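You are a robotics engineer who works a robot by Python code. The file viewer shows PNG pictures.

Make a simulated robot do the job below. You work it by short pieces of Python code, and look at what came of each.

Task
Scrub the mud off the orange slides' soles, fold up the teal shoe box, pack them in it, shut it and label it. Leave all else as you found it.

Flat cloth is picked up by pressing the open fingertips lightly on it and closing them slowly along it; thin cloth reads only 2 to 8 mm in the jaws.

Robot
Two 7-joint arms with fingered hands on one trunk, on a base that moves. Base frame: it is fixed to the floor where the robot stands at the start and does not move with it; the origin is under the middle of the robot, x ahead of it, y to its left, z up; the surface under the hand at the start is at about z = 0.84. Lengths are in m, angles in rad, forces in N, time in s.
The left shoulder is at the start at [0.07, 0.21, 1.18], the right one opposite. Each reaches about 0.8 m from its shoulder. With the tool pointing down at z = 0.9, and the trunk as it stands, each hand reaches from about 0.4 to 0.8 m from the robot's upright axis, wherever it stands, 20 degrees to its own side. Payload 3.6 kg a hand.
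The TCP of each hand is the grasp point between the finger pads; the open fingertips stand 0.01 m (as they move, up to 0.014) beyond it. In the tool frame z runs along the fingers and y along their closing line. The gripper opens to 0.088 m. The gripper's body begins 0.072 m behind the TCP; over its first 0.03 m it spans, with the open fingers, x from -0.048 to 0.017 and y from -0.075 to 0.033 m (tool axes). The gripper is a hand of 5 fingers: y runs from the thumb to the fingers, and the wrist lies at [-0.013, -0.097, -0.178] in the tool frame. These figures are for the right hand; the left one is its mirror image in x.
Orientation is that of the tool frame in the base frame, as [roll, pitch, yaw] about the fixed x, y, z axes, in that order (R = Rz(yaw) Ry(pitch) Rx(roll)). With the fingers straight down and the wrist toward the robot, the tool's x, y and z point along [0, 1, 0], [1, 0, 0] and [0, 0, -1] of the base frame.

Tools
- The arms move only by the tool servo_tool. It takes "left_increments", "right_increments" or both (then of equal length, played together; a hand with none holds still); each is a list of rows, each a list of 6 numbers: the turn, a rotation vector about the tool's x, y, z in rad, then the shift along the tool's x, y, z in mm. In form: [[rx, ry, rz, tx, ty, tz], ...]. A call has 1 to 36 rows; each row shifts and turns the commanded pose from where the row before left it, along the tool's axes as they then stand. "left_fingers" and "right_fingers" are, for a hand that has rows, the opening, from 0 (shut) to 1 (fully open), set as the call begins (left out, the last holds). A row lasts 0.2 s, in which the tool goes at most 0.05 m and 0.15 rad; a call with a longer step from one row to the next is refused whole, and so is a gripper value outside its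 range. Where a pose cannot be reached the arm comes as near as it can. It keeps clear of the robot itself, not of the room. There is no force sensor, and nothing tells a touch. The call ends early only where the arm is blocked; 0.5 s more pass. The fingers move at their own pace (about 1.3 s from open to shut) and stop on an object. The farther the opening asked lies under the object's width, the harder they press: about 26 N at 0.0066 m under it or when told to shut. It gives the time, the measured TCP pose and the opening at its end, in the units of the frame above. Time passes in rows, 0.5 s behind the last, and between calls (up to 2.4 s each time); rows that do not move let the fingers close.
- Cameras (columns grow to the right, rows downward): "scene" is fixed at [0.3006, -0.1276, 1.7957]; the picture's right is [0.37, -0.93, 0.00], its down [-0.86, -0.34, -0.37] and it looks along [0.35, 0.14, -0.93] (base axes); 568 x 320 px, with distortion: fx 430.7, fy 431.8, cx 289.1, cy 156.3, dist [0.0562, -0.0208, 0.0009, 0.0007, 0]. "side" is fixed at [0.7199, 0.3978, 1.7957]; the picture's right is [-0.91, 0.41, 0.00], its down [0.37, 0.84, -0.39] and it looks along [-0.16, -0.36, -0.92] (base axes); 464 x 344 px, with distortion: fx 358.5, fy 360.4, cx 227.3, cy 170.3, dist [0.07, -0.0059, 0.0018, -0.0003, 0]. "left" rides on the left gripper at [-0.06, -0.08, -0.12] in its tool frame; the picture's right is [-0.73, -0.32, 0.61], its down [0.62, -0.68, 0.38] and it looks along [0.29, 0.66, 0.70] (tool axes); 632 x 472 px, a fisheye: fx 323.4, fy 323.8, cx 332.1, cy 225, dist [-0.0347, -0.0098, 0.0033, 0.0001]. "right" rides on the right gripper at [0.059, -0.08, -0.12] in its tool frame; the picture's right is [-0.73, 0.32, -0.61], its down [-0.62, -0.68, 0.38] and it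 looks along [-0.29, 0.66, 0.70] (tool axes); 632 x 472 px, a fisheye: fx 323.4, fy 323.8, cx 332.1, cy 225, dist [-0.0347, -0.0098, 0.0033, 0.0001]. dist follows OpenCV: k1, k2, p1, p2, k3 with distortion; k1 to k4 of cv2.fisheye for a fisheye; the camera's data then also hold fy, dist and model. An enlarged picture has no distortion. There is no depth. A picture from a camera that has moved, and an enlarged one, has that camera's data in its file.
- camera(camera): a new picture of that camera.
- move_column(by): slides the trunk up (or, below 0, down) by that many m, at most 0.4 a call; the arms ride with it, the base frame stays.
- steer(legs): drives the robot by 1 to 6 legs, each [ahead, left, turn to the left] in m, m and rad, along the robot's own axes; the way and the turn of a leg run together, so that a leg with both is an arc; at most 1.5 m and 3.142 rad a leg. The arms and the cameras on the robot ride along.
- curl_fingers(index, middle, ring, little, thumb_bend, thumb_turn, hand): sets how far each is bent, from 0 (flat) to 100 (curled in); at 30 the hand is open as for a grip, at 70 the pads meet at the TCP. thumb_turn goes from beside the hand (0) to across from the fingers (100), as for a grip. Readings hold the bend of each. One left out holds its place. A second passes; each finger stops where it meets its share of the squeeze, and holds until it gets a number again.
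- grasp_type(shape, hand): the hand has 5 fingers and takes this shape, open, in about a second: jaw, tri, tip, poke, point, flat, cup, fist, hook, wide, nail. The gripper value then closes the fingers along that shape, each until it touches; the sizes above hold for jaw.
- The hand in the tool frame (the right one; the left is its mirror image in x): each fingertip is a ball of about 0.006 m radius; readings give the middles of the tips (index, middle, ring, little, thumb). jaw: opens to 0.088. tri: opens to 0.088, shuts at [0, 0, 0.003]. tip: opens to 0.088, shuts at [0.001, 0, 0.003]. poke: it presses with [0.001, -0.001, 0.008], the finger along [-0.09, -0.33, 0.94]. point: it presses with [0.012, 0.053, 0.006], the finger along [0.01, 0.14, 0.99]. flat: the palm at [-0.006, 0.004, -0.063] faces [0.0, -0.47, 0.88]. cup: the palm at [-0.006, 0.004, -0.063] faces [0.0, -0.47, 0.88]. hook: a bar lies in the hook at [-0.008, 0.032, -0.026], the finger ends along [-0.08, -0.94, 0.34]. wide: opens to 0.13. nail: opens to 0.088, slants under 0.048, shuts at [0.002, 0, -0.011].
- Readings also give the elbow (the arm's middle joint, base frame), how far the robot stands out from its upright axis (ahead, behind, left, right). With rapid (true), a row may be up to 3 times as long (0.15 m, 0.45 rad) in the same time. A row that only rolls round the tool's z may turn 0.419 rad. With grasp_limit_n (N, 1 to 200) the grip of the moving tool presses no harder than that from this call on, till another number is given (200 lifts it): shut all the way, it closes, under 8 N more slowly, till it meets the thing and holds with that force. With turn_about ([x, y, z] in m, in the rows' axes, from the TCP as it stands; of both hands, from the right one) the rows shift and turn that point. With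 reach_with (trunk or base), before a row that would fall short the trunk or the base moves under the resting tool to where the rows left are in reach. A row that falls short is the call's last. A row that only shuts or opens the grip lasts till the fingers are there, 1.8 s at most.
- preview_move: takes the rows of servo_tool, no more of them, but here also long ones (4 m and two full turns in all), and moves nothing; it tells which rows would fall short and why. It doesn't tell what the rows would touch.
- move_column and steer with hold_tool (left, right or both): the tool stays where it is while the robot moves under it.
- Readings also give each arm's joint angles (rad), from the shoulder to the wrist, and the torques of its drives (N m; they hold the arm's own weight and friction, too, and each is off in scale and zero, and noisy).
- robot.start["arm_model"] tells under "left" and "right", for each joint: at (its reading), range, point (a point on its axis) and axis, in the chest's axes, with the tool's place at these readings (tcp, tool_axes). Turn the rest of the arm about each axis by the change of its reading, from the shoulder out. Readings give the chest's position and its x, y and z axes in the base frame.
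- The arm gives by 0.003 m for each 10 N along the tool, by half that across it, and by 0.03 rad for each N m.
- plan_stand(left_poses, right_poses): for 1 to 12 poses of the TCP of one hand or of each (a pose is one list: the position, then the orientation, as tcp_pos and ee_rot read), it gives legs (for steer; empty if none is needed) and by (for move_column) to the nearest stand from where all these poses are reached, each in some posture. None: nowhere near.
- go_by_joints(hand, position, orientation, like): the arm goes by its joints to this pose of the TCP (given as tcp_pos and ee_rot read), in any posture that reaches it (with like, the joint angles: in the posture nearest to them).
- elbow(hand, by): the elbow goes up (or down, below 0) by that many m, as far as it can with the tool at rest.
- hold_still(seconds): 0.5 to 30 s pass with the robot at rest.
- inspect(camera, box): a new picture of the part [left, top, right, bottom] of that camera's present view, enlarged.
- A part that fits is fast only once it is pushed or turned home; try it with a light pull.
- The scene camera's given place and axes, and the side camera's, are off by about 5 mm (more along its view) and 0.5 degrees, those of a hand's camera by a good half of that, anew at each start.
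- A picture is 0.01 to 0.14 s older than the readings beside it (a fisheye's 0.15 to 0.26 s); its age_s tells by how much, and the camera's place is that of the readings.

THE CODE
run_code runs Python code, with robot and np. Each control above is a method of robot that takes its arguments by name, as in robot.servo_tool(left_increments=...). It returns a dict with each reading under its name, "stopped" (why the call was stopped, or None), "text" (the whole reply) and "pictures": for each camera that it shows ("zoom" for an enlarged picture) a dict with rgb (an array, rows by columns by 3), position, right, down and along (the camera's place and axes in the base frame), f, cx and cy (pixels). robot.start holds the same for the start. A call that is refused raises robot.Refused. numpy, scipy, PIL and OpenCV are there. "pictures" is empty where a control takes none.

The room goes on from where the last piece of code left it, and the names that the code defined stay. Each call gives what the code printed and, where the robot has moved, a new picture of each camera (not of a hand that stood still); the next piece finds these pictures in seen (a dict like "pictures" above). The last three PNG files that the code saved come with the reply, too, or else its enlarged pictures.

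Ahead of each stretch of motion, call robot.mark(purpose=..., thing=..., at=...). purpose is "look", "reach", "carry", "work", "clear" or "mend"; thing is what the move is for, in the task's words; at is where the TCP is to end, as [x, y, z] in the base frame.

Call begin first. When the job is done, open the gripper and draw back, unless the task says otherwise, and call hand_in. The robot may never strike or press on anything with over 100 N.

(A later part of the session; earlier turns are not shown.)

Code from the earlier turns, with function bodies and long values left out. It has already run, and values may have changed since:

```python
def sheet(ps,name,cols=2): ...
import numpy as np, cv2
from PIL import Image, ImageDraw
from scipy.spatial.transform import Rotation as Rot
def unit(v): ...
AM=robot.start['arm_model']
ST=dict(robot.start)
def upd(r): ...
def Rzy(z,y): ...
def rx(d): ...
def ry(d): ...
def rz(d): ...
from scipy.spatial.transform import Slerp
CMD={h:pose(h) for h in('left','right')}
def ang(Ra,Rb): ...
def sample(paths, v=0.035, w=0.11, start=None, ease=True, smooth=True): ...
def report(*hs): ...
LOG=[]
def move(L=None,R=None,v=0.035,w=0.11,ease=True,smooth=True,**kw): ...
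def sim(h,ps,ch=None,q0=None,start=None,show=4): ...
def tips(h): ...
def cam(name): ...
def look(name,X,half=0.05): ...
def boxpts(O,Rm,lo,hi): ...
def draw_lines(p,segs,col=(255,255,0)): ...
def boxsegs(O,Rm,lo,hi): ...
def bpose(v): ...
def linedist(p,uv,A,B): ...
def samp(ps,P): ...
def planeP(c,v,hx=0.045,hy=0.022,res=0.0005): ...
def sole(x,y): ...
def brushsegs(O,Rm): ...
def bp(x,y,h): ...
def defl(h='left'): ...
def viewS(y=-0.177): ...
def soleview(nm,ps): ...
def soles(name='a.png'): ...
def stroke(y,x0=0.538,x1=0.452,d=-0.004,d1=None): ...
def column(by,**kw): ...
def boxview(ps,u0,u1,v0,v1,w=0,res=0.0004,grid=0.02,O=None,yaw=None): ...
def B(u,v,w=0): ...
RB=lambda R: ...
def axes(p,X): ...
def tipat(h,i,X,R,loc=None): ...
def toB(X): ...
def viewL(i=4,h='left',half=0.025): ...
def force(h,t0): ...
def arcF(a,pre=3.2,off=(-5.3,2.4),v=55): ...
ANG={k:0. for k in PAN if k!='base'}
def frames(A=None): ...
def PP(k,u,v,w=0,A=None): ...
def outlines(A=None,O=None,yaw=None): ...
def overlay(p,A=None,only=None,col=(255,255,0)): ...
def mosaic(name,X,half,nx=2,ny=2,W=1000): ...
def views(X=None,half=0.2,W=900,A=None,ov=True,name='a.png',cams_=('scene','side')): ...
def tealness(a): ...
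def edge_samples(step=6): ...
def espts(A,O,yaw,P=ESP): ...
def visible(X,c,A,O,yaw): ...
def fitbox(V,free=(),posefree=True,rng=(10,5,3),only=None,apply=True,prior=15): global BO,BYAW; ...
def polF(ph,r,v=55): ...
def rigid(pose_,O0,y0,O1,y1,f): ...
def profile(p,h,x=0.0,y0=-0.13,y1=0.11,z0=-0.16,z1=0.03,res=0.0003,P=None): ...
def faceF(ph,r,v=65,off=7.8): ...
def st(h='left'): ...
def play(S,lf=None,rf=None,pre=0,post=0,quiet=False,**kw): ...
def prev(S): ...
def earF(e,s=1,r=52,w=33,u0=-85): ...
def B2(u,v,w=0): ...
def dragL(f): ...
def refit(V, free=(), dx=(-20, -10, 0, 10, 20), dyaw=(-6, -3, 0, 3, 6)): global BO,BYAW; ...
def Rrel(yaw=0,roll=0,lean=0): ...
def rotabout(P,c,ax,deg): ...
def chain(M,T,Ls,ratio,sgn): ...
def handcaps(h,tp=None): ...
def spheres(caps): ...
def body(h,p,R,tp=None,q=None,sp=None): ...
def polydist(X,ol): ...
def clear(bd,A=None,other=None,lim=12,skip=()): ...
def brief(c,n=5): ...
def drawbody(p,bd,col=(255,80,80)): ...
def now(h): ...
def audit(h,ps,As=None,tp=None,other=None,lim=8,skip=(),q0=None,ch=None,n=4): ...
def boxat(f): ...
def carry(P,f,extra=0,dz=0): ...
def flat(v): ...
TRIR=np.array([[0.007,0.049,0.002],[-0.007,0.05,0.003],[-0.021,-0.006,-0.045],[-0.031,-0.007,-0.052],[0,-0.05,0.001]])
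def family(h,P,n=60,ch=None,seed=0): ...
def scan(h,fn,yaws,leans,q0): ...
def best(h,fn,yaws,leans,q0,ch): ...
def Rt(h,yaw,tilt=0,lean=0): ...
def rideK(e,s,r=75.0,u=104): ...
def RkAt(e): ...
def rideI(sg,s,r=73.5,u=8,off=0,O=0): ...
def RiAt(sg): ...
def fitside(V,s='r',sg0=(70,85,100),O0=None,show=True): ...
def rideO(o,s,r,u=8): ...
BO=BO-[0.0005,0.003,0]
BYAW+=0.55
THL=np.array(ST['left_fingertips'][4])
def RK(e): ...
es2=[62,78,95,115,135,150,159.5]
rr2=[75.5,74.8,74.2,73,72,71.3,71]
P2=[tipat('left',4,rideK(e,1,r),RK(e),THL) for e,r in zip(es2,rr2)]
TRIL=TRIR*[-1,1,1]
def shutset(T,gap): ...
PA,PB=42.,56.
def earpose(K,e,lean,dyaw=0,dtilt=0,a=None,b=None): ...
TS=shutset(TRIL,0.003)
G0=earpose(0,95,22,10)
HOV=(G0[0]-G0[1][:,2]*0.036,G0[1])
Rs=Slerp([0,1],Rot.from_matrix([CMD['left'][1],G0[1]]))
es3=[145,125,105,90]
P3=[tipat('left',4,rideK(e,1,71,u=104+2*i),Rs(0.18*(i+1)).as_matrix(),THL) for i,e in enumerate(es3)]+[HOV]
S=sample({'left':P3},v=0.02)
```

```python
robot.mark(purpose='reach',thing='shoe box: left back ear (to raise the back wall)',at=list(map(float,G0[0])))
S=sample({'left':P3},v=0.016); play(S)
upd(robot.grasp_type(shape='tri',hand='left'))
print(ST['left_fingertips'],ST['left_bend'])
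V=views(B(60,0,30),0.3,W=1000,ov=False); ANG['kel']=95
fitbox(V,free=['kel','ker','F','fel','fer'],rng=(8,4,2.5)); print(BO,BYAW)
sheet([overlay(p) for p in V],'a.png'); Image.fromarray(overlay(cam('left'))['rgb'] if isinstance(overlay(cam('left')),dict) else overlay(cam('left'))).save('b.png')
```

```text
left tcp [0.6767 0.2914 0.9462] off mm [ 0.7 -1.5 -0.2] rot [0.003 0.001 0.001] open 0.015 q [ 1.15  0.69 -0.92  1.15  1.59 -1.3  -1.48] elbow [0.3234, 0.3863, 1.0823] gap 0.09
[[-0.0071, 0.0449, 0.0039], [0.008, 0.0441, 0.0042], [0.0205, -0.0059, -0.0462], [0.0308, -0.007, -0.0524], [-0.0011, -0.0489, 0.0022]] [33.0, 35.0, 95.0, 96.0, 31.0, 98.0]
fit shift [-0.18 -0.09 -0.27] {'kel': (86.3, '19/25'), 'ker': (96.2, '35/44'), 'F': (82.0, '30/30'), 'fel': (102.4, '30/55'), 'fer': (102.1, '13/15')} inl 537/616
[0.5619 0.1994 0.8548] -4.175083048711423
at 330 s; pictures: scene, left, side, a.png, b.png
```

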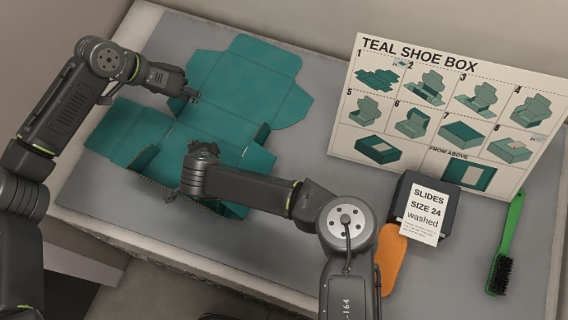

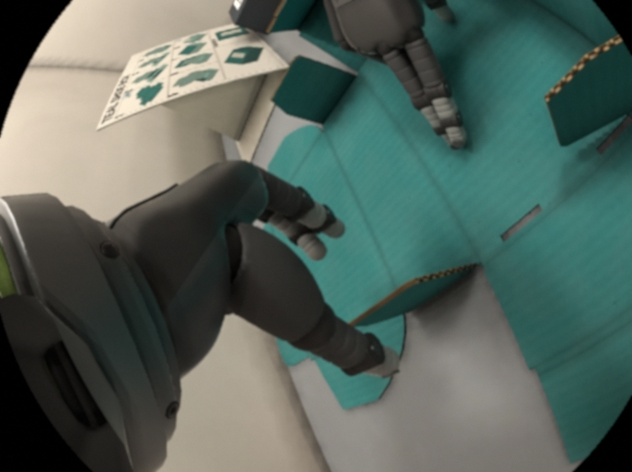

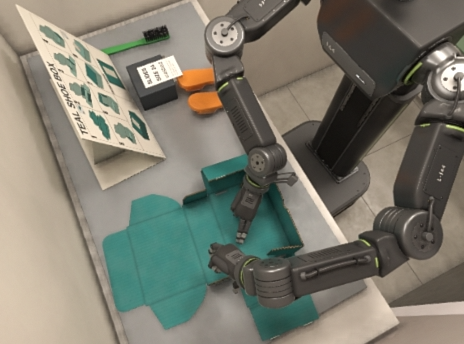

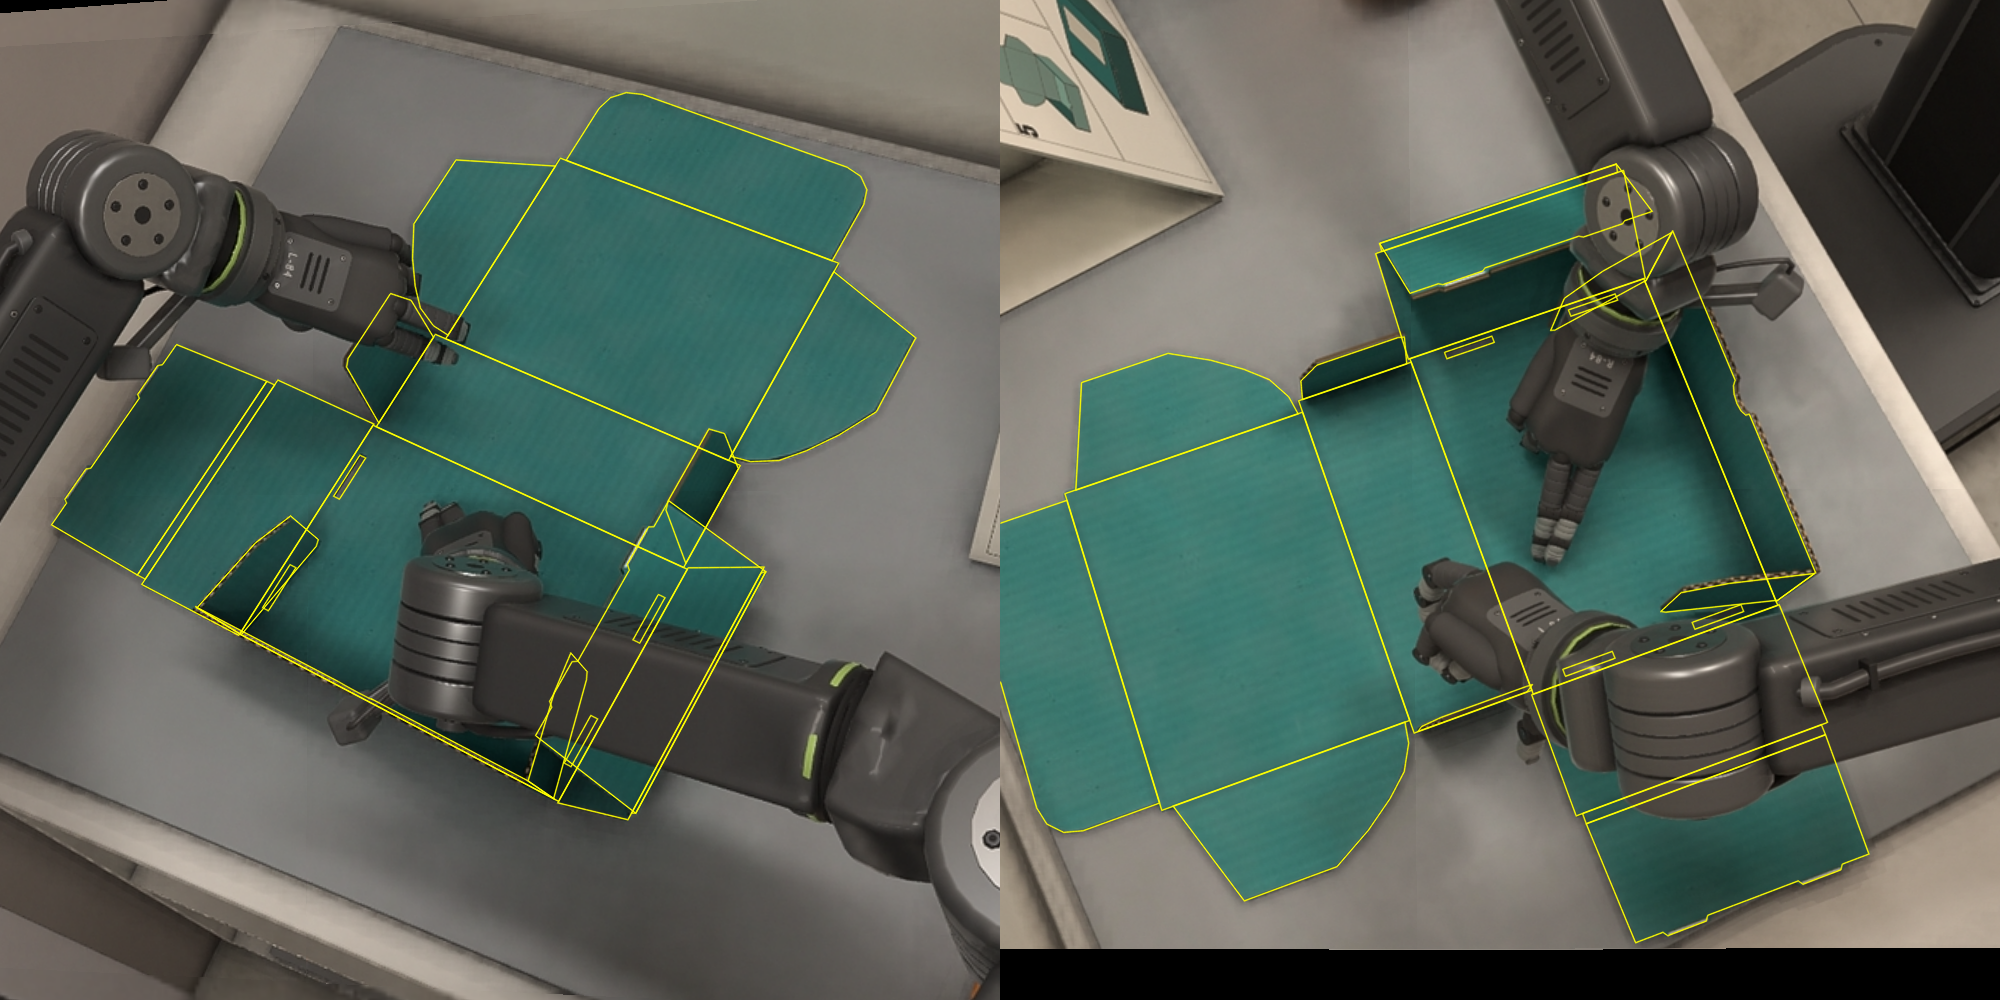

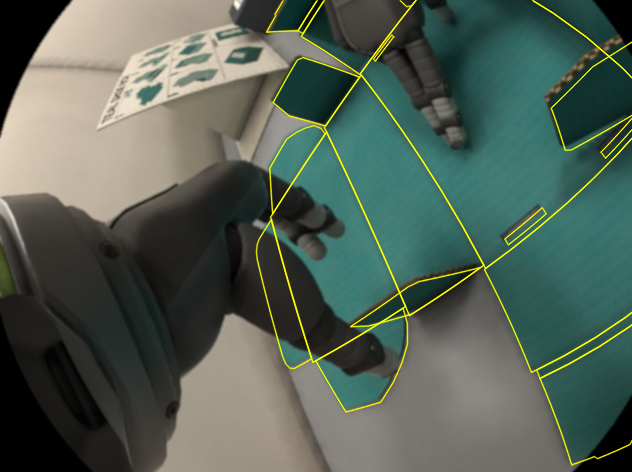

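```python
G0=earpose(0,91,22,10)
move(L=[G0],v=0.007,lf=0.3)
play({'left':[G0]},lf=0.0,grasp_limit_n=20)
print(ST['left_fingertips'],ST['left_bend']); print(np.round(toB(tips('left')),1))
p=look('left',G0[0],0.06)
sheet([p],'a.png')
```

```text
left tcp [0.6886 0.3007 0.9133] off mm [-1.1  0.1  0. ] rot [ 0.003 -0.002  0.005] open 0.0248 q [ 1.14  0.64 -0.94  0.96  1.69 -1.24 -1.64] elbow [0.3315, 0.3748, 1.0759] gap 0.09
left tcp [0.6898 0.2997 0.9118] off mm [ 0.1 -0.9 -1.5] rot [ 0.002 -0.002 -0.002] open 0.0002 q [ 1.14  0.64 -0.94  0.96  1.69 -1.25 -1.64] elbow [0.3311, 0.3714, 1.0757] gap 0.09
[[-0.0103, 0.0017, 0.0027], [0.0106, 0.0051, 0.0019], [0.021, -0.0062, -0.0522], [0.0295, -0.0067, -0.0579], [0.0, -0.0063, 0.0016]] [71.0, 71.0, 99.0, 100.0, 70.0, 100.0]
[[112.2 106.3  50.6]
 [131.5 106.1  59.1]
 [119.2 114.3 113.4]
 [124.8 115.7 121.9]
 [119.8 115.7  55.6]]
at 334 s; pictures: scene, left, side, a.png
```

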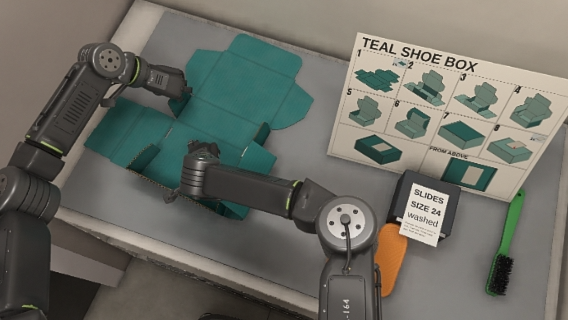

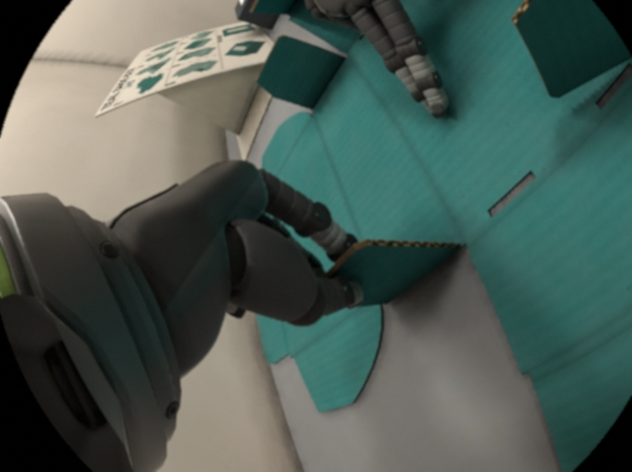

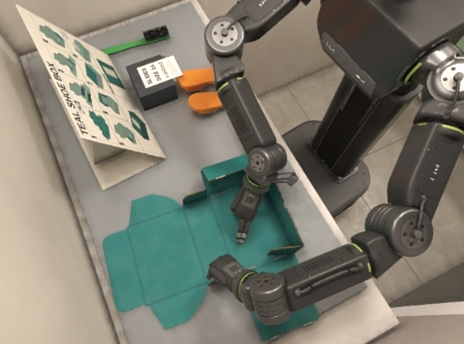

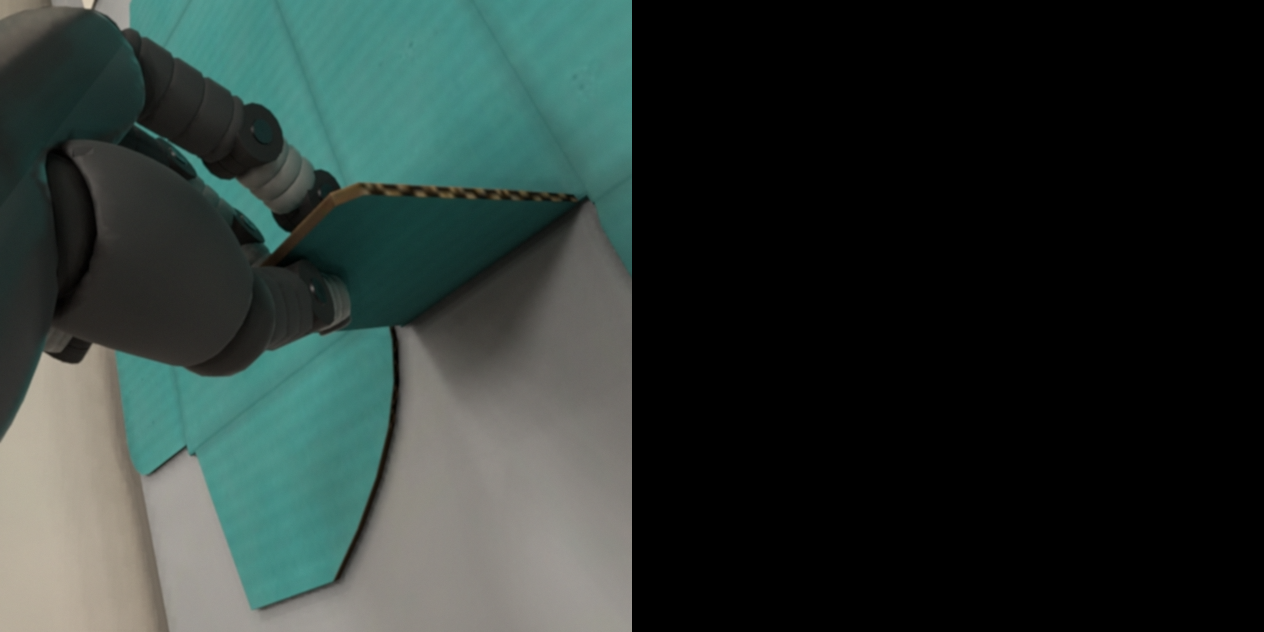

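```python
PA=41.
def KP(K): 
    e=np.interp(K,[0,15,30,45,60,75,86],[91,95,101,108,114,118,120]); return earpose(K,e,22+15*K/86,10*(1-K/86)),e
ps=[KP(K)[0] for K in (8,18,30,42,52)]
robot.mark(purpose='work',thing='shoe box: back wall',at=list(map(float,KP(86)[0][0])))
S=sample({'left':ps},v=0.008)
if prev(S):
    play(S)
    print(ST['left_fingertips'],ST['left_bend']); print(np.round(toB(tips('left')),1))
    ANG.update(K=52,kel=KP(52)[1])
    V=views(B(80,0,80),0.32,W=1000,ov=False)
    fitbox(V,free=['K','D','T','kel','ker'],rng=(12,8,4,2.5)); print(BO,BYAW)
    sheet([overlay(p) for p in V],'a.png')
```

```text
10 rows; every row is in reach
left tcp [0.6324 0.2863 0.9213] off mm [ 2.5  1.2 -0.5] rot [ 0.002 -0.007 -0.002] open 0.0002 q [ 1.05  0.92 -1.06  1.65  1.3  -1.02 -1.06] elbow [0.2615, 0.4303, 1.0772] gap 0.04
[[-0.0029, 0.0033, 0.0029], [0.0065, 0.0044, 0.003], [0.0215, -0.004, -0.0541], [0.0309, -0.0045, -0.0593], [0.001, -0.0064, 0.0024]] [70.0, 71.0, 100.0, 100.0, 71.0, 100.0]
[[ 64.   89.3  61.9]
 [ 72.2  90.1  66.4]
 [ 57.3  80.  123.3]
 [ 62.7  80.4 132.5]
 [ 63.7  98.7  66.4]]
fit shift [-7.87  3.47  4.13] {'K': (38.7, '0/0'), 'D': (-2.0, '0/0'), 'T': (1.2, '101/102'), 'kel': (114.1, '21/24'), 'ker': (96.2, '32/42')} inl 505/565
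[0.554  0.2029 0.8548] -0.040396853814698375
at 336 s; pictures: scene, left, side, a.png
```

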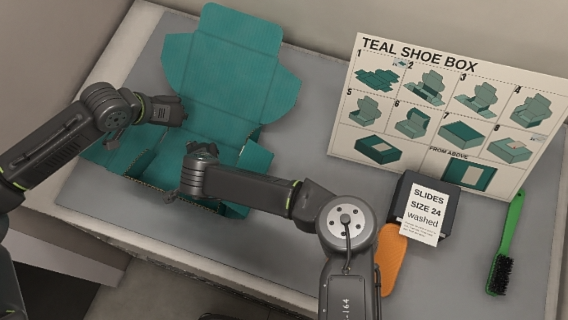

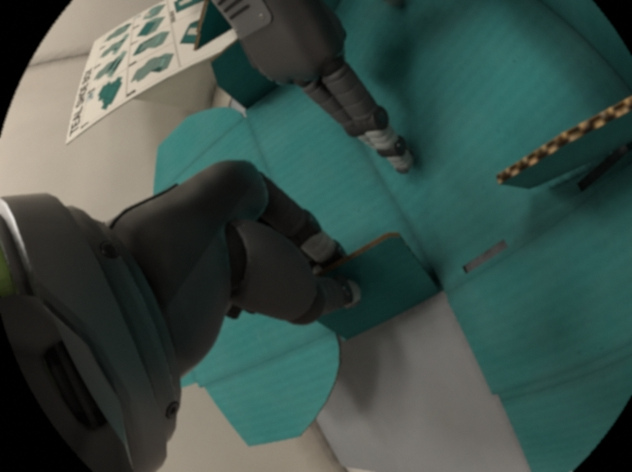

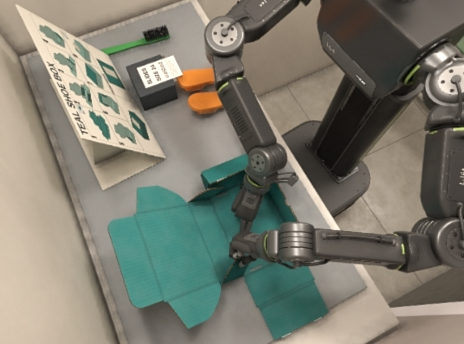

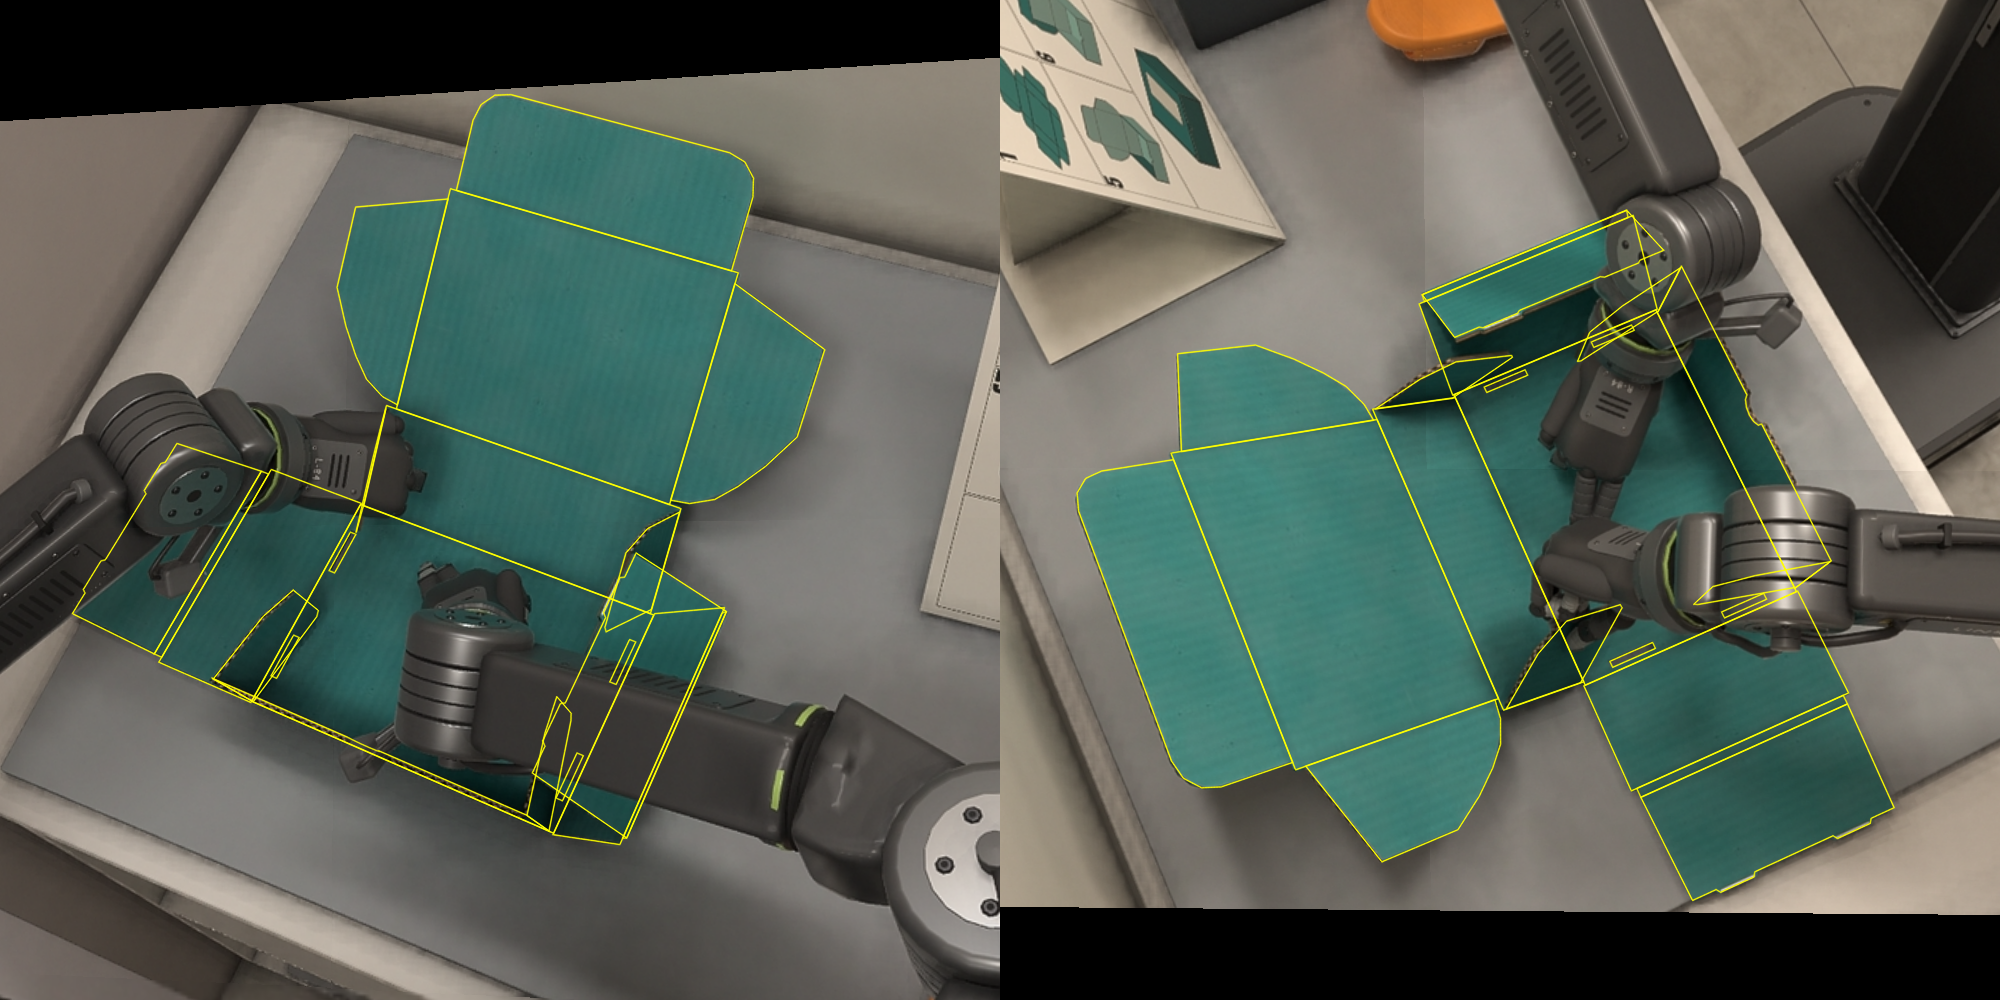

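```python
def inpanel(k,X,A=None):
    R_,t_=frames(A)[k]; return (toB(X)-t_)@R_
def pinchpt(h):
    t=tips(h); return (t[4]+(t[0]+t[1])/2)/2
x=inpanel('kel',pinchpt('left')); print('pinch a,b,n',x-[80,110.4,0])
print(np.round(toB(tips('right')),1)); report(); print(ST['right_joint torques'],ST['left_joint torques'])
PA,PB=x[0]-80,x[1]-110.4
def KP(K): 
    e=np.interp(K,[38,60,75,86],[114,117,119,120]); return earpose(K,e,np.interp(K,[38,88],[31,40]),np.interp(K,[38,88],[8,0])),e
Ks=[38.7,50,62,74,82,88]
ps=[KP(K)[0] for K in Ks]; print((ps[0][0]-CMD['left'][0])*1e3,ang(ps[0][1],CMD['left'][1]))
q=audit('left',ps,[{'K':K,'kel':KP(K)[1]} for K in Ks],other=now('right'),lim=25,skip=('kel',))
sim('left',ps)
```

```text
pinch a,b,n [41.138  56.3592  1.8489]
[[ 45.   36.1  15. ]
 [ 49.3  28.    4.5]
 [ 10.3 -43.6  54.8]
 [ 16.2 -50.7  62.6]
 [-22.2 -52.6   6.8]]
left tcp [0.6324 0.2863 0.9213] off mm [ 2.5  1.2 -0.5] rot [ 0.002 -0.007 -0.002] open 0.0002 q [ 1.05  0.92 -1.06  1.65  1.3  -1.02 -1.06] elbow [0.2615, 0.4303, 1.0772] gap 0.04
right tcp [0.5545 0.1712 0.8608] off mm [-1.1  2.4  7.5] rot [ 0.002 -0.001  0.013] open 0.0967 q [ 1.44 -0.02 -1.8   1.42 -2.21  1.07 -2.15] elbow [0.4738, -0.1622, 1.1244] gap 0.14
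[10.36, 1.72, 0.71, -1.99, -0.3, 0.88, -0.01] [9.48, 1.79, 4.57, 3.42, 0.88, -0.19, 0.26]
[1.838  4.7312 1.3568] 0.15749967505540957
0 [78. 87. 68.] e0.000 m0.36 [ 1.2 -1.1 -0.8] 
1 [65. 86. 67.] e0.000 m0.43 [ 1.1 -1.  -0.7] 
2 [52. 84. 62.] e0.000 m0.50 [ 1.1 -0.9 -0.6] palm/OTHER:palm:24
3 [41. 83. 55.] e0.000 m0.60 [ 1.  -0.8 -0.5] palm/OTHER:palm:18.6 index1/OTHER:palm:19.7 index2/OTHER:palm:20.7
4 [34. 82. 50.] e0.000 m0.60 [ 1.  -0.7 -0.5] thumb0/fel:15.8 thumb1/fel:16.3 index1/OTHER:index1:16.4 palm/OTHER:index1:16.9
5 [30. 82. 45.] e0.000 m0.59 [ 1.  -0.6 -0.5] thumb0/fel:7.6 thumb1/fel:8.6 thumb2/fel:10.1 index1/OTHER:index1:15
   left [0.599 0.286 0.913] e 0.000 0.00 m 0.52 g 0.02 [ 1.    1.05 -1.13  1.88  1.01 -0.89 -0.61]
   left [0.584 0.285 0.9  ] e 0.000 0.00 m 0.58 g 0.01 [ 0.88  1.14 -1.11  1.93  1.   -0.68 -0.56]
left worst err 0.000 0.00 margin 0.33 gap 0.01
at 336 s; pictures: none, as the robot has not moved
```

```python
upd(robot.elbow(hand='left',by=-0.035)); report('left')
def KP(K): 
    e=np.interp(K,[38,60,75,86],[112,116,119,120]); return earpose(K,e,np.interp(K,[38,88],[31,38]),np.interp(K,[38,88],[4,0])),e
ps=[KP(K)[0] for K in (50,62,74,82)]
sim('left',ps)
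S=sample({'left':ps},v=0.007)
if prev(S):
    play(S,grasp_limit_n=14)
    print(ST['left_fingertips'],ST['left_bend']); 
    ANG.update(K=80,kel=120,D=0,T=0)
    V=views(B(60,0,100),0.32,W=1000,ov=False)
    fitbox(V,free=['K','D','kel','ker'],rng=(14,8,4,2.5)); print(BO,BYAW)
    print('pinch',inpanel('kel',pinchpt('left'))-[80,110.4,0])
    sheet([overlay(p) for p in V],'a.png')
```

```text
left tcp [0.6298 0.2872 0.9209] off mm [-0.1  2.1 -0.9] rot [ 0.    -0.005 -0.003] open 0.0002 q [ 0.9   0.86 -0.83  1.65  1.21 -1.13 -1.1 ] elbow [0.2637, 0.415, 1.0477] gap 0.05
   left [0.592 0.286 0.908] e 0.000 0.00 m 0.50 g 0.03 [ 0.79  1.02 -0.89  1.88  1.03 -0.92 -0.69]
   left [0.588 0.285 0.905] e 0.000 0.00 m 0.55 g 0.02 [ 0.76  1.05 -0.89  1.9   1.03 -0.86 -0.66]
left worst err 0.000 0.00 margin 0.30 gap 0.02
8 rows; every row is in reach
left tcp [0.5893 0.2866 0.9066] off mm [0.8 1.3 2. ] rot [ 0.008 -0.007  0.002] open 0.0002 q [ 0.68  1.01 -0.76  1.92  1.   -0.92 -0.69] elbow [0.2019, 0.4381, 1.0414] gap 0.03
[[-0.0081, 0.005, 0.0026], [0.0083, 0.0043, 0.0021], [0.0215, -0.004, -0.0541], [0.0309, -0.0045, -0.0593], [0.0005, -0.0061, 0.0018]] [70.0, 71.0, 100.0, 100.0, 70.0, 100.0]
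fit shift [ 0.05 -0.02  0.17] {'K': (76.8, '0/0'), 'D': (-1.6, '0/0'), 'kel': (115.1, '12/17'), 'ker': (96.4, '19/26')} inl 495/570
[0.5541 0.2029 0.8548] 0.1276902374529706
pinch [39.039  59.6948  0.0215]
at 339 s; pictures: scene, left, side, a.png
```

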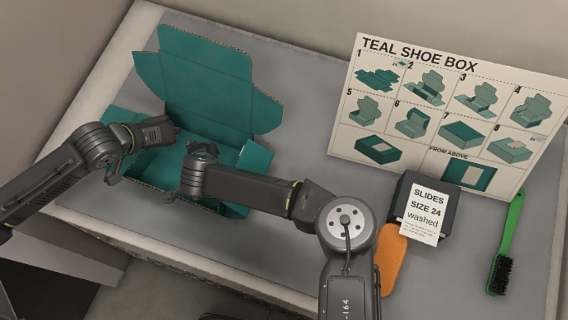

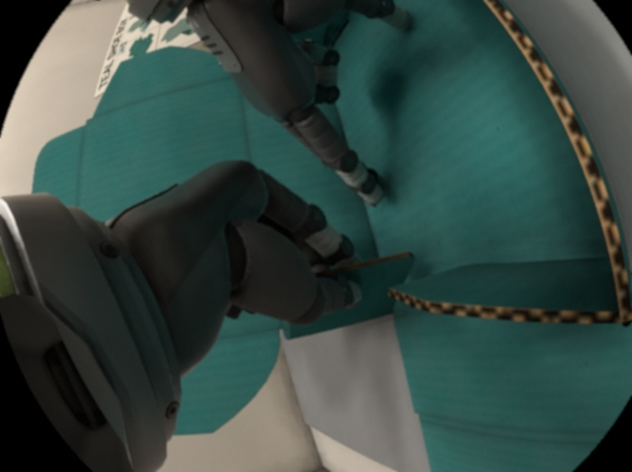

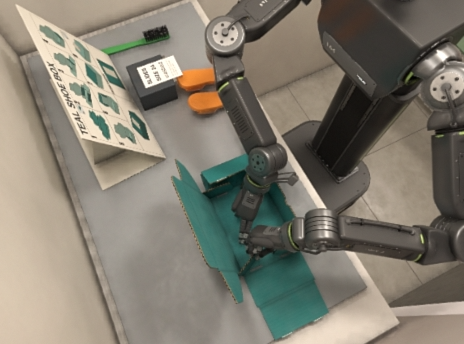

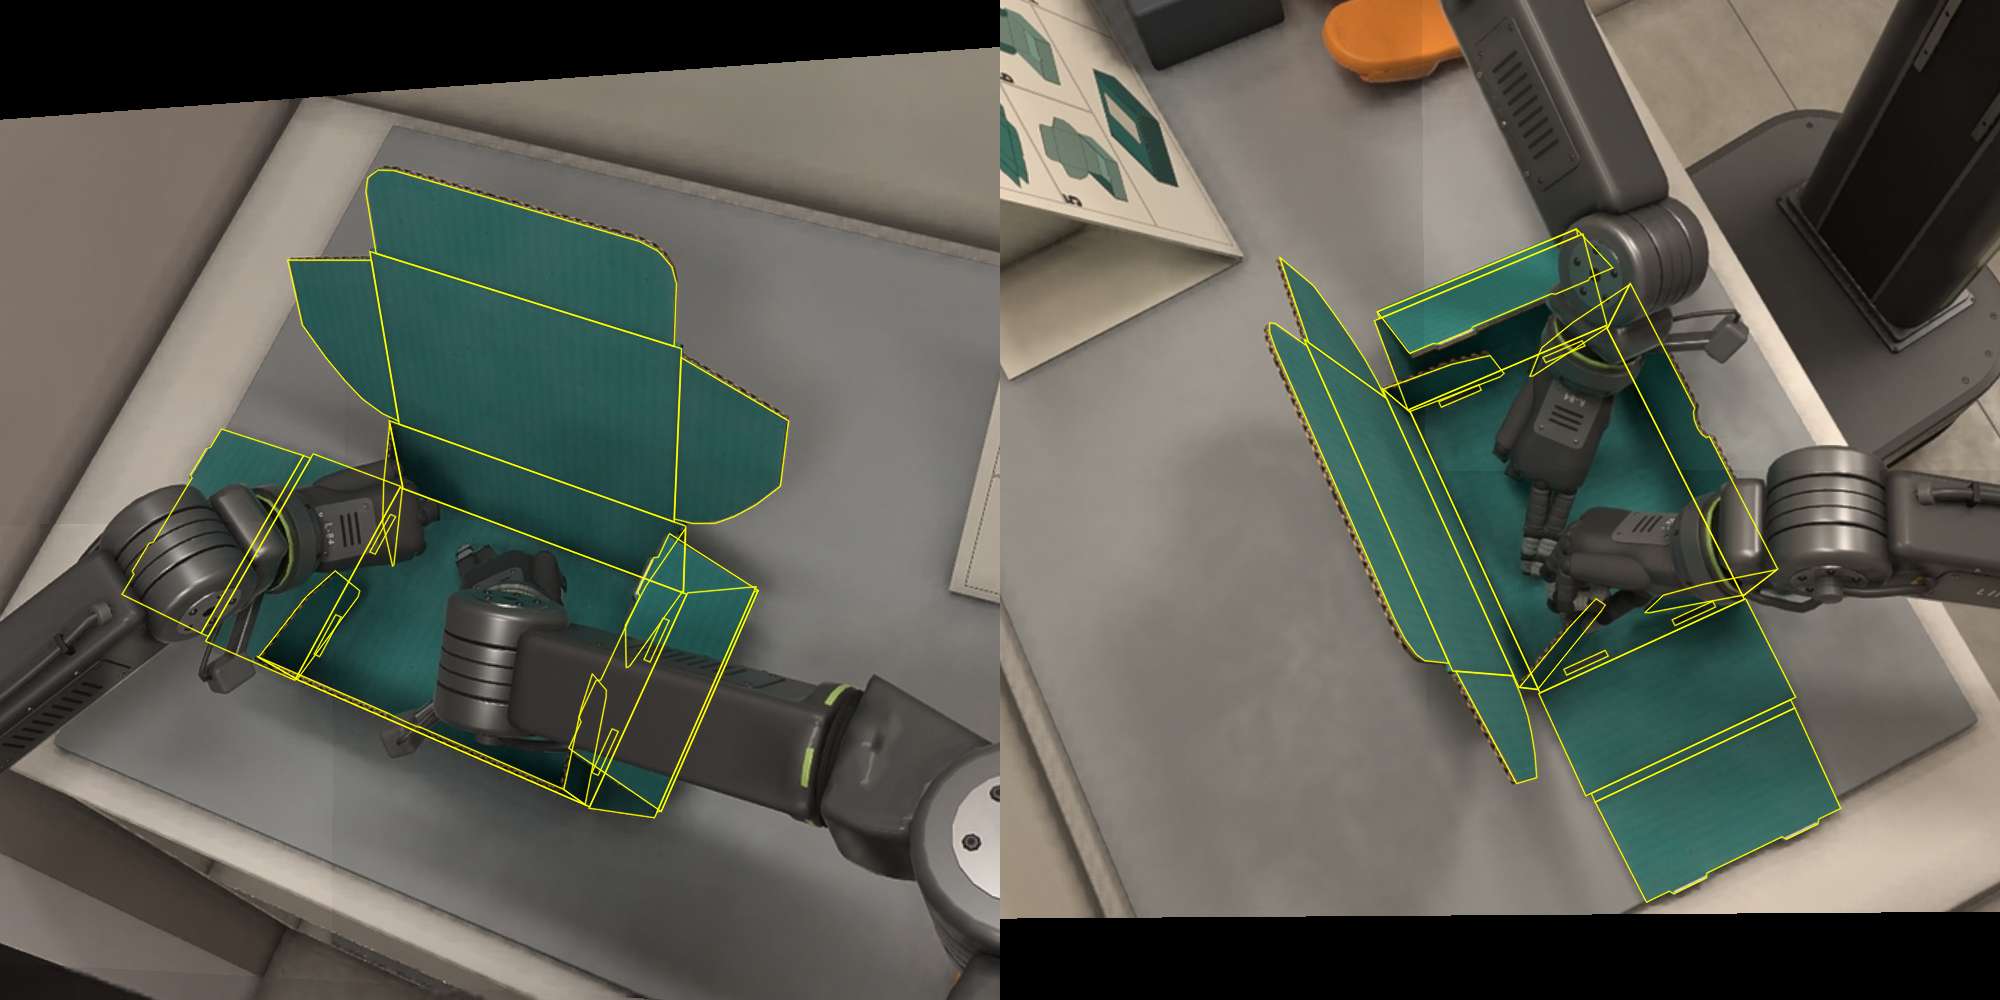

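```python
PA,PB=39.,59.7
R=CMD['left'][1]
def KP2(K,e): return tipat('left',0,PP('kel',80+PA,110.4+PB,-1.3,{'K':K,'kel':e}),R,[0,0,0.003])
ps=[KP2(84,117),KP2(90.5,118)]
print([(p[0]-CMD['left'][0])*1e3 for p in ps])
audit('left',ps,[{'K':84,'kel':117},{'K':89,'kel':118}],other=now('right'),lim=25,skip=('kel',))
move(L=ps,v=0.004,grasp_limit_n=22)
ANG.update(K=87,kel=118)
V=views(B(60,0,100),0.32,W=1000,ov=False)
fitbox(V,free=['K','D','kel','ker'],rng=(14,8,4,2.5)); print(BO,BYAW)
print('pinch',inpanel('kel',pinchpt('left'))-[80,110.4,0])
sheet([overlay(p) for p in V],'a.png')
```

```text
[array([-6.1856,  0.8725, -3.2364]), array([-10.432 ,  -0.0716,  -9.1115])]
0 [28. 83. 47.] e0.000 m0.53 [ 1.  -0.9 -0.7] thumb1/fel:9.9 thumb0/fel:10.6 thumb2/fel:11.4 index1/OTHER:index1:13.3
1 [24. 82. 41.] e0.000 m0.56 [ 1.  -0.9 -0.7] thumb1/fel:4 thumb0/fel:4.5 thumb2/fel:5.5 index1/OTHER:index1:10.5
left tcp [0.5798 0.2859 0.8977] off mm [1.8 0.6 2.2] rot [ 0.003 -0.012  0.002] open 0.0002 q [ 0.63  1.03 -0.76  1.94  0.98 -0.88 -0.68] elbow [0.1954, 0.4415, 1.0415] gap 0.03
fit shift [-0.04 -0.07  0.  ] {'K': (87.5, '0/0'), 'D': (-1.3, '0/0'), 'kel': (132.2, '2/6'), 'ker': (96.3, '19/21')} inl 370/461
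[0.554  0.2028 0.8548] 0.12973457067549884
pinch [ 38.9087  57.2149 -16.9543]
at 341 s; pictures: scene, left, side, a.png
```

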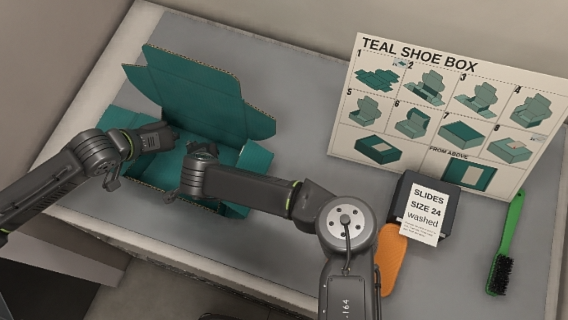

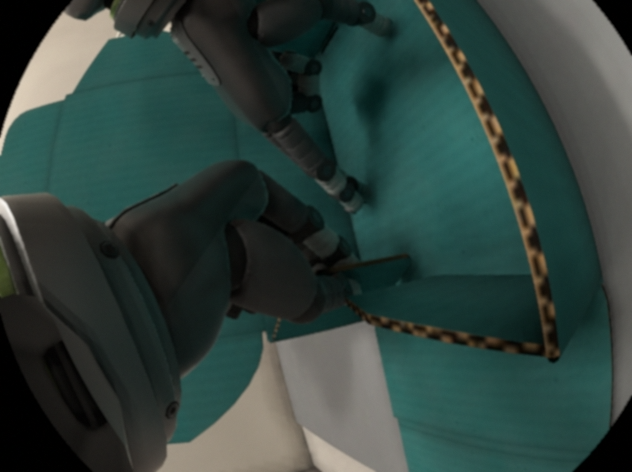

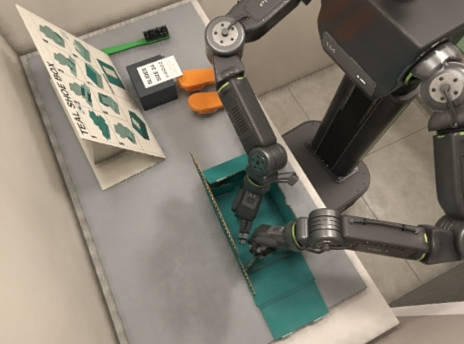

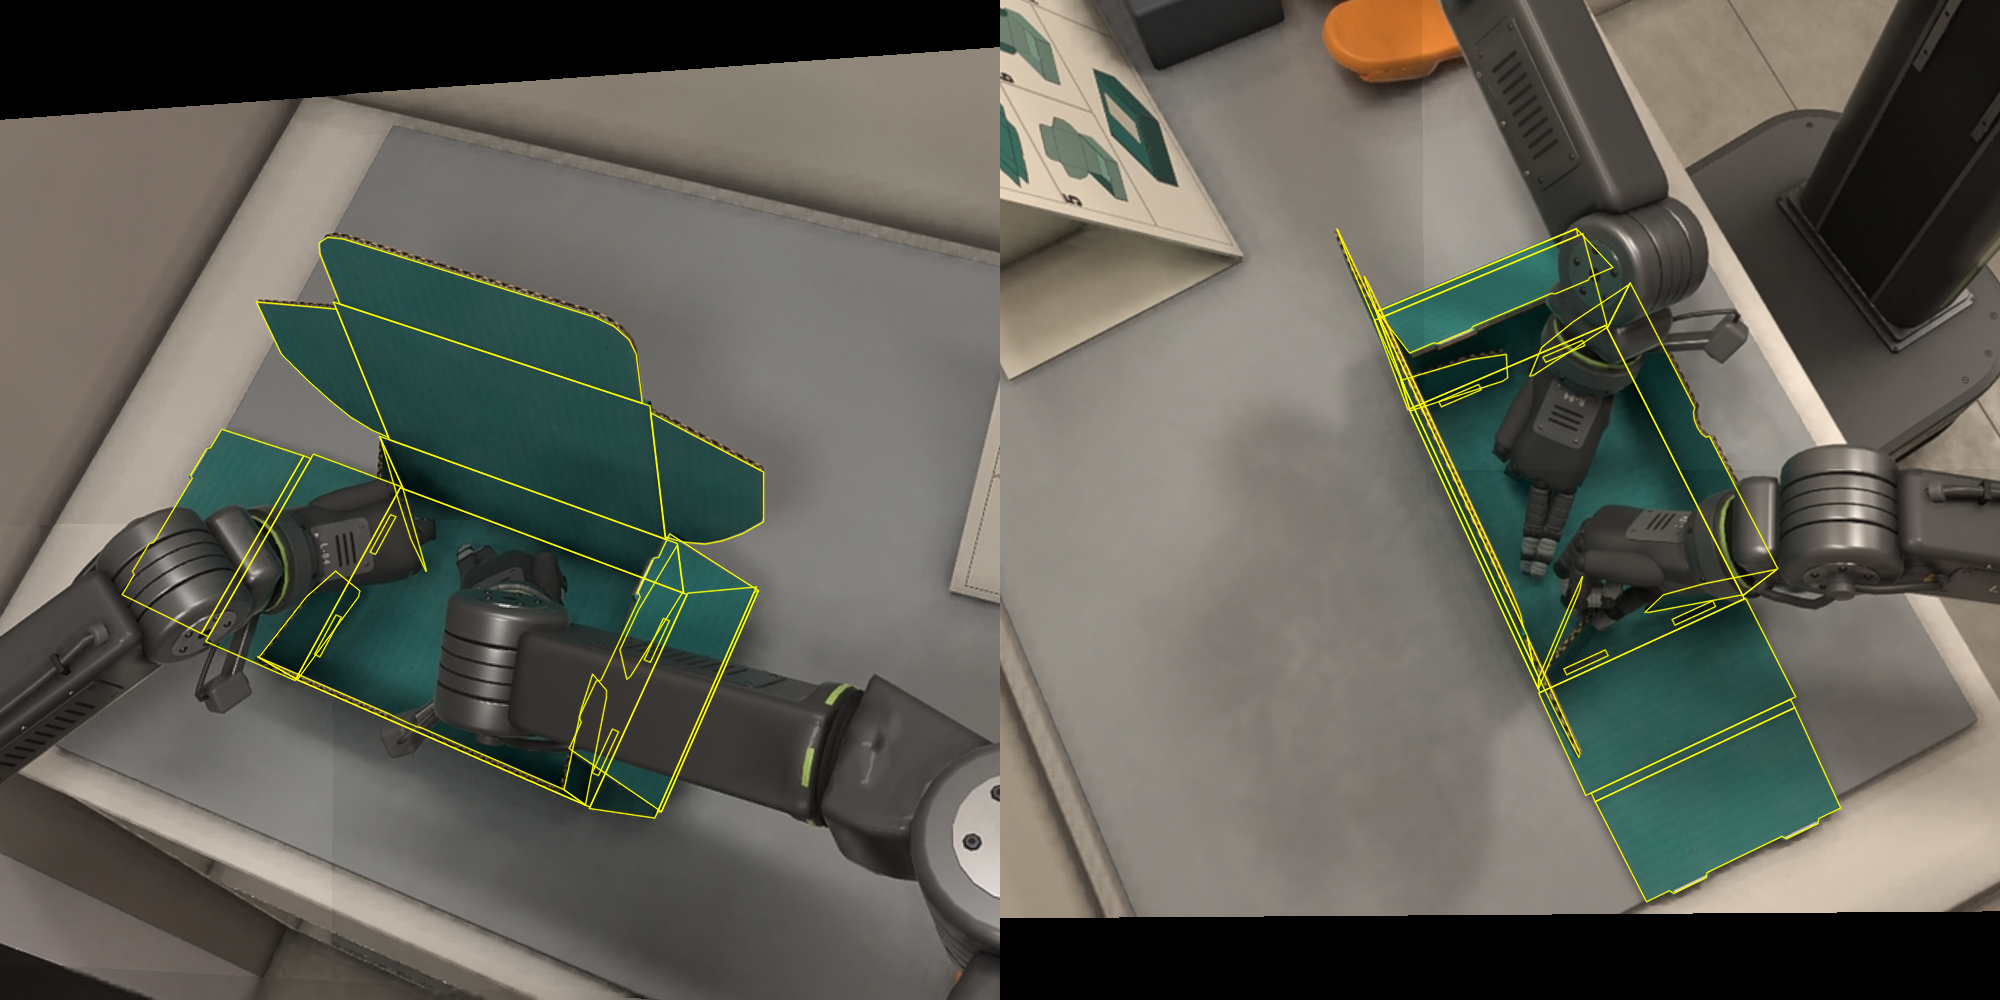

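```python
ANG['kel']=116
D_={}
for r in LOG:
    for h in('left','right'):
        if h+'_bend' in r:
            for i in (0,1,4):
                t=np.array(r[h+'_fingertips'][i])*([-1,1,1] if h=='left' else 1)
                D_.setdefault((i,r[h+'_shape']),{})[r[h+'_bend'][i]]=np.round(t*1e3,1)
for k in sorted(D_):
    if k[1] in('fingers','jaw','tri','wide'): print(k,{b:tuple(map(float,D_[k][b])) for b in sorted(D_[k])})
print(AM['right']['range'])
```

```text
(0, 'fingers') {1.0: (8.7, 80.4, -18.6), 2.0: (14.8, 78.1, -18.3), 3.0: (9.5, 78.2, -16.5), 4.0: (12.0, 77.5, -15.9), 93.0: (3.8, -12.6, -38.3)}
(0, 'jaw') {30.0: (6.1, 48.8, 2.0), 32.0: (4.9, 47.6, 2.2), 33.0: (4.9, 45.5, 4.5), 40.0: (5.4, 39.0, 3.8), 42.0: (4.7, 36.5, 3.7), 46.0: (5.1, 32.1, 5.0), 52.0: (3.4, 26.4, 3.2), 53.0: (6.8, 23.3, 3.0), 54.0: (4.1, 24.3, 3.8), 55.0: (5.9, 22.2, 2.2), 60.0: (5.3, 16.1, 4.0), 62.0: (4.2, 14.0, 3.9), 63.0: (2.2, 14.3, 3.5), 64.0: (5.8, 12.0, 2.9), 70.0: (3.7, 7.9, 2.9), 73.0: (4.8, -2.5, 0.8)}
(0, 'tri') {30.0: (7.4, 49.6, 1.5), 33.0: (12.6, 45.3, 3.1), 45.0: (5.8, 28.7, 5.1), 46.0: (7.4, 33.2, 3.2), 51.0: (7.8, 27.8, 2.9), 56.0: (6.9, 20.9, 4.1), 57.0: (6.7, 20.4, 2.5), 58.0: (6.9, 19.1, 3.2), 65.0: (6.7, 12.3, 1.5), 66.0: (6.4, 12.3, 1.8), 70.0: (6.1, 4.1, 3.9), 71.0: (10.3, 1.7, 2.7), 72.0: (6.2, -3.0, 1.3), 73.0: (6.2, -3.0, 1.3)}
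(1, 'fingers') {4.0: (-9.1, 85.2, -11.8), 6.0: (0.1, 81.7, -9.3), 7.0: (3.6, 79.0, -7.0), 8.0: (5.2, 78.2, -5.8), 9.0: (7.4, 76.5, -6.6), 93.0: (-7.5, -3.4, -40.6)}
(1, 'jaw') {30.0: (-8.1, 50.3, 2.8), 41.0: (-8.6, 38.1, 2.9), 46.0: (-9.2, 31.8, 2.6), 47.0: (-8.7, 31.3, 1.9), 48.0: (-9.5, 31.0, 2.3), 52.0: (-9.0, 25.7, 3.9), 53.0: (-9.4, 24.7, 3.6), 55.0: (-9.5, 22.8, 1.5), 58.0: (-9.2, 21.4, 1.1), 59.0: (-8.6, 19.7, 3.4), 60.0: (-8.4, 18.3, 2.6), 61.0: (-14.5, 15.3, 4.0), 62.0: (-9.0, 14.4, 4.5), 63.0: (-9.2, 12.6, 4.1), 64.0: (-9.6, 13.0, 2.9), 65.0: (-9.1, 12.7, 2.8), 66.0: (-8.3, 10.9, 3.3), 67.0: (-11.7, 9.7, 2.3), 68.0: (-7.4, 10.2, 2.0)}
(1, 'tri') {29.0: (-8.4, 52.4, 2.9), 30.0: (-7.2, 50.0, 3.5), 31.0: (-8.1, 48.9, 3.6), 46.0: (-7.5, 32.6, 3.0), 50.0: (-6.7, 28.1, 3.3), 56.0: (-8.5, 20.6, 3.2), 57.0: (-7.2, 19.6, 2.3), 59.0: (-8.6, 18.4, 2.6), 63.0: (-7.8, 15.7, 0.4), 64.0: (-9.0, 11.8, 3.4), 65.0: (-9.0, 11.8, 3.4), 66.0: (-6.0, 9.9, 3.4), 68.0: (-8.5, 8.3, 2.1), 70.0: (-7.2, 6.2, 1.5), 71.0: (-7.6, 5.0, 1.8), 72.0: (-8.2, 0.8, 2.3)}
(4, 'fingers') {38.0: (-4.8, -27.3, -11.3), 39.0: (-2.0, -27.6, -11.4), 40.0: (0.4, -25.1, -11.8), 41.0: (0.4, -24.6, -11.1), 52.0: (-5.2, -28.7, 3.0), 55.0: (0.7, -30.6, 1.8), 57.0: (1.3, -30.8, 2.0), 59.0: (-0.2, -31.3, 1.5), 60.0: (1.3, -30.8, 2.0)}
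(4, 'jaw') {9.0: (-1.0, -49.6, 0.6), 30.0: (0.3, -50.2, 1.0), 34.0: (0.1, -49.4, 1.1), 36.0: (-0.4, -51.5, 0.5), 38.0: (-0.0, -47.1, 0.2), 40.0: (0.1, -38.7, 3.8), 44.0: (-1.0, -32.5, 2.5), 45.0: (0.4, -33.3, 2.4), 47.0: (0.4, -32.1, 2.0), 51.0: (-0.1, -25.7, 2.5), 53.0: (-0.2, -24.2, 2.9), 57.0: (-0.6, -20.1, 3.3), 58.0: (0.4, -19.4, 3.5), 60.0: (-3.1, -20.1, 2.2), 63.0: (-0.0, -14.8, 3.4), 64.0: (1.1, -9.1, 1.3), 66.0: (-0.0, -6.8, 1.3), 71.0: (-0.7, 4.2, 0.2), 72.0: (1.7, 3.8, 0.3), 75.0: (-2.0, 8.5, -5.6), 77.0: (1.4, 2.0, -2.3)}
(4, 'tri') {13.0: (-0.5, -52.3, 0.2), 17.0: (0.4, -50.0, 0.8), 21.0: (0.3, -51.6, 1.1), 30.0: (-0.6, -50.0, 0.9), 31.0: (-0.6, -49.8, 1.0), 33.0: (-0.6, -50.0, 0.9), 34.0: (-0.3, -51.6, 0.5), 38.0: (0.1, -46.9, 1.2), 47.0: (0.3, -32.9, 2.5), 50.0: (0.3, -29.4, 2.6), 55.0: (-0.1, -22.0, 2.4), 57.0: (0.3, -19.6, 1.6), 59.0: (0.4, -19.5, 3.5), 61.0: (1.2, -15.7, 2.2), 62.0: (-1.8, -14.3, 2.3), 68.0: (2.8, -6.8, 1.5), 70.0: (-1.3, -4.9, 2.8), 71.0: (-1.0, -6.4, 2.4), 72.0: (-0.1, 0.8, -0.4), 73.0: (-0.2, 2.7, 0.3)}
[[-1.15192, 2.96706], [-0.40143, 2.56563], [-2.56563, 2.56563], [0.03491, 2.51327], [-2.86234, 2.86234], [-1.41372, 1.41372], [-3.00197, 3.00197]]
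at 341 s; pictures: none, as the robot has not moved
```

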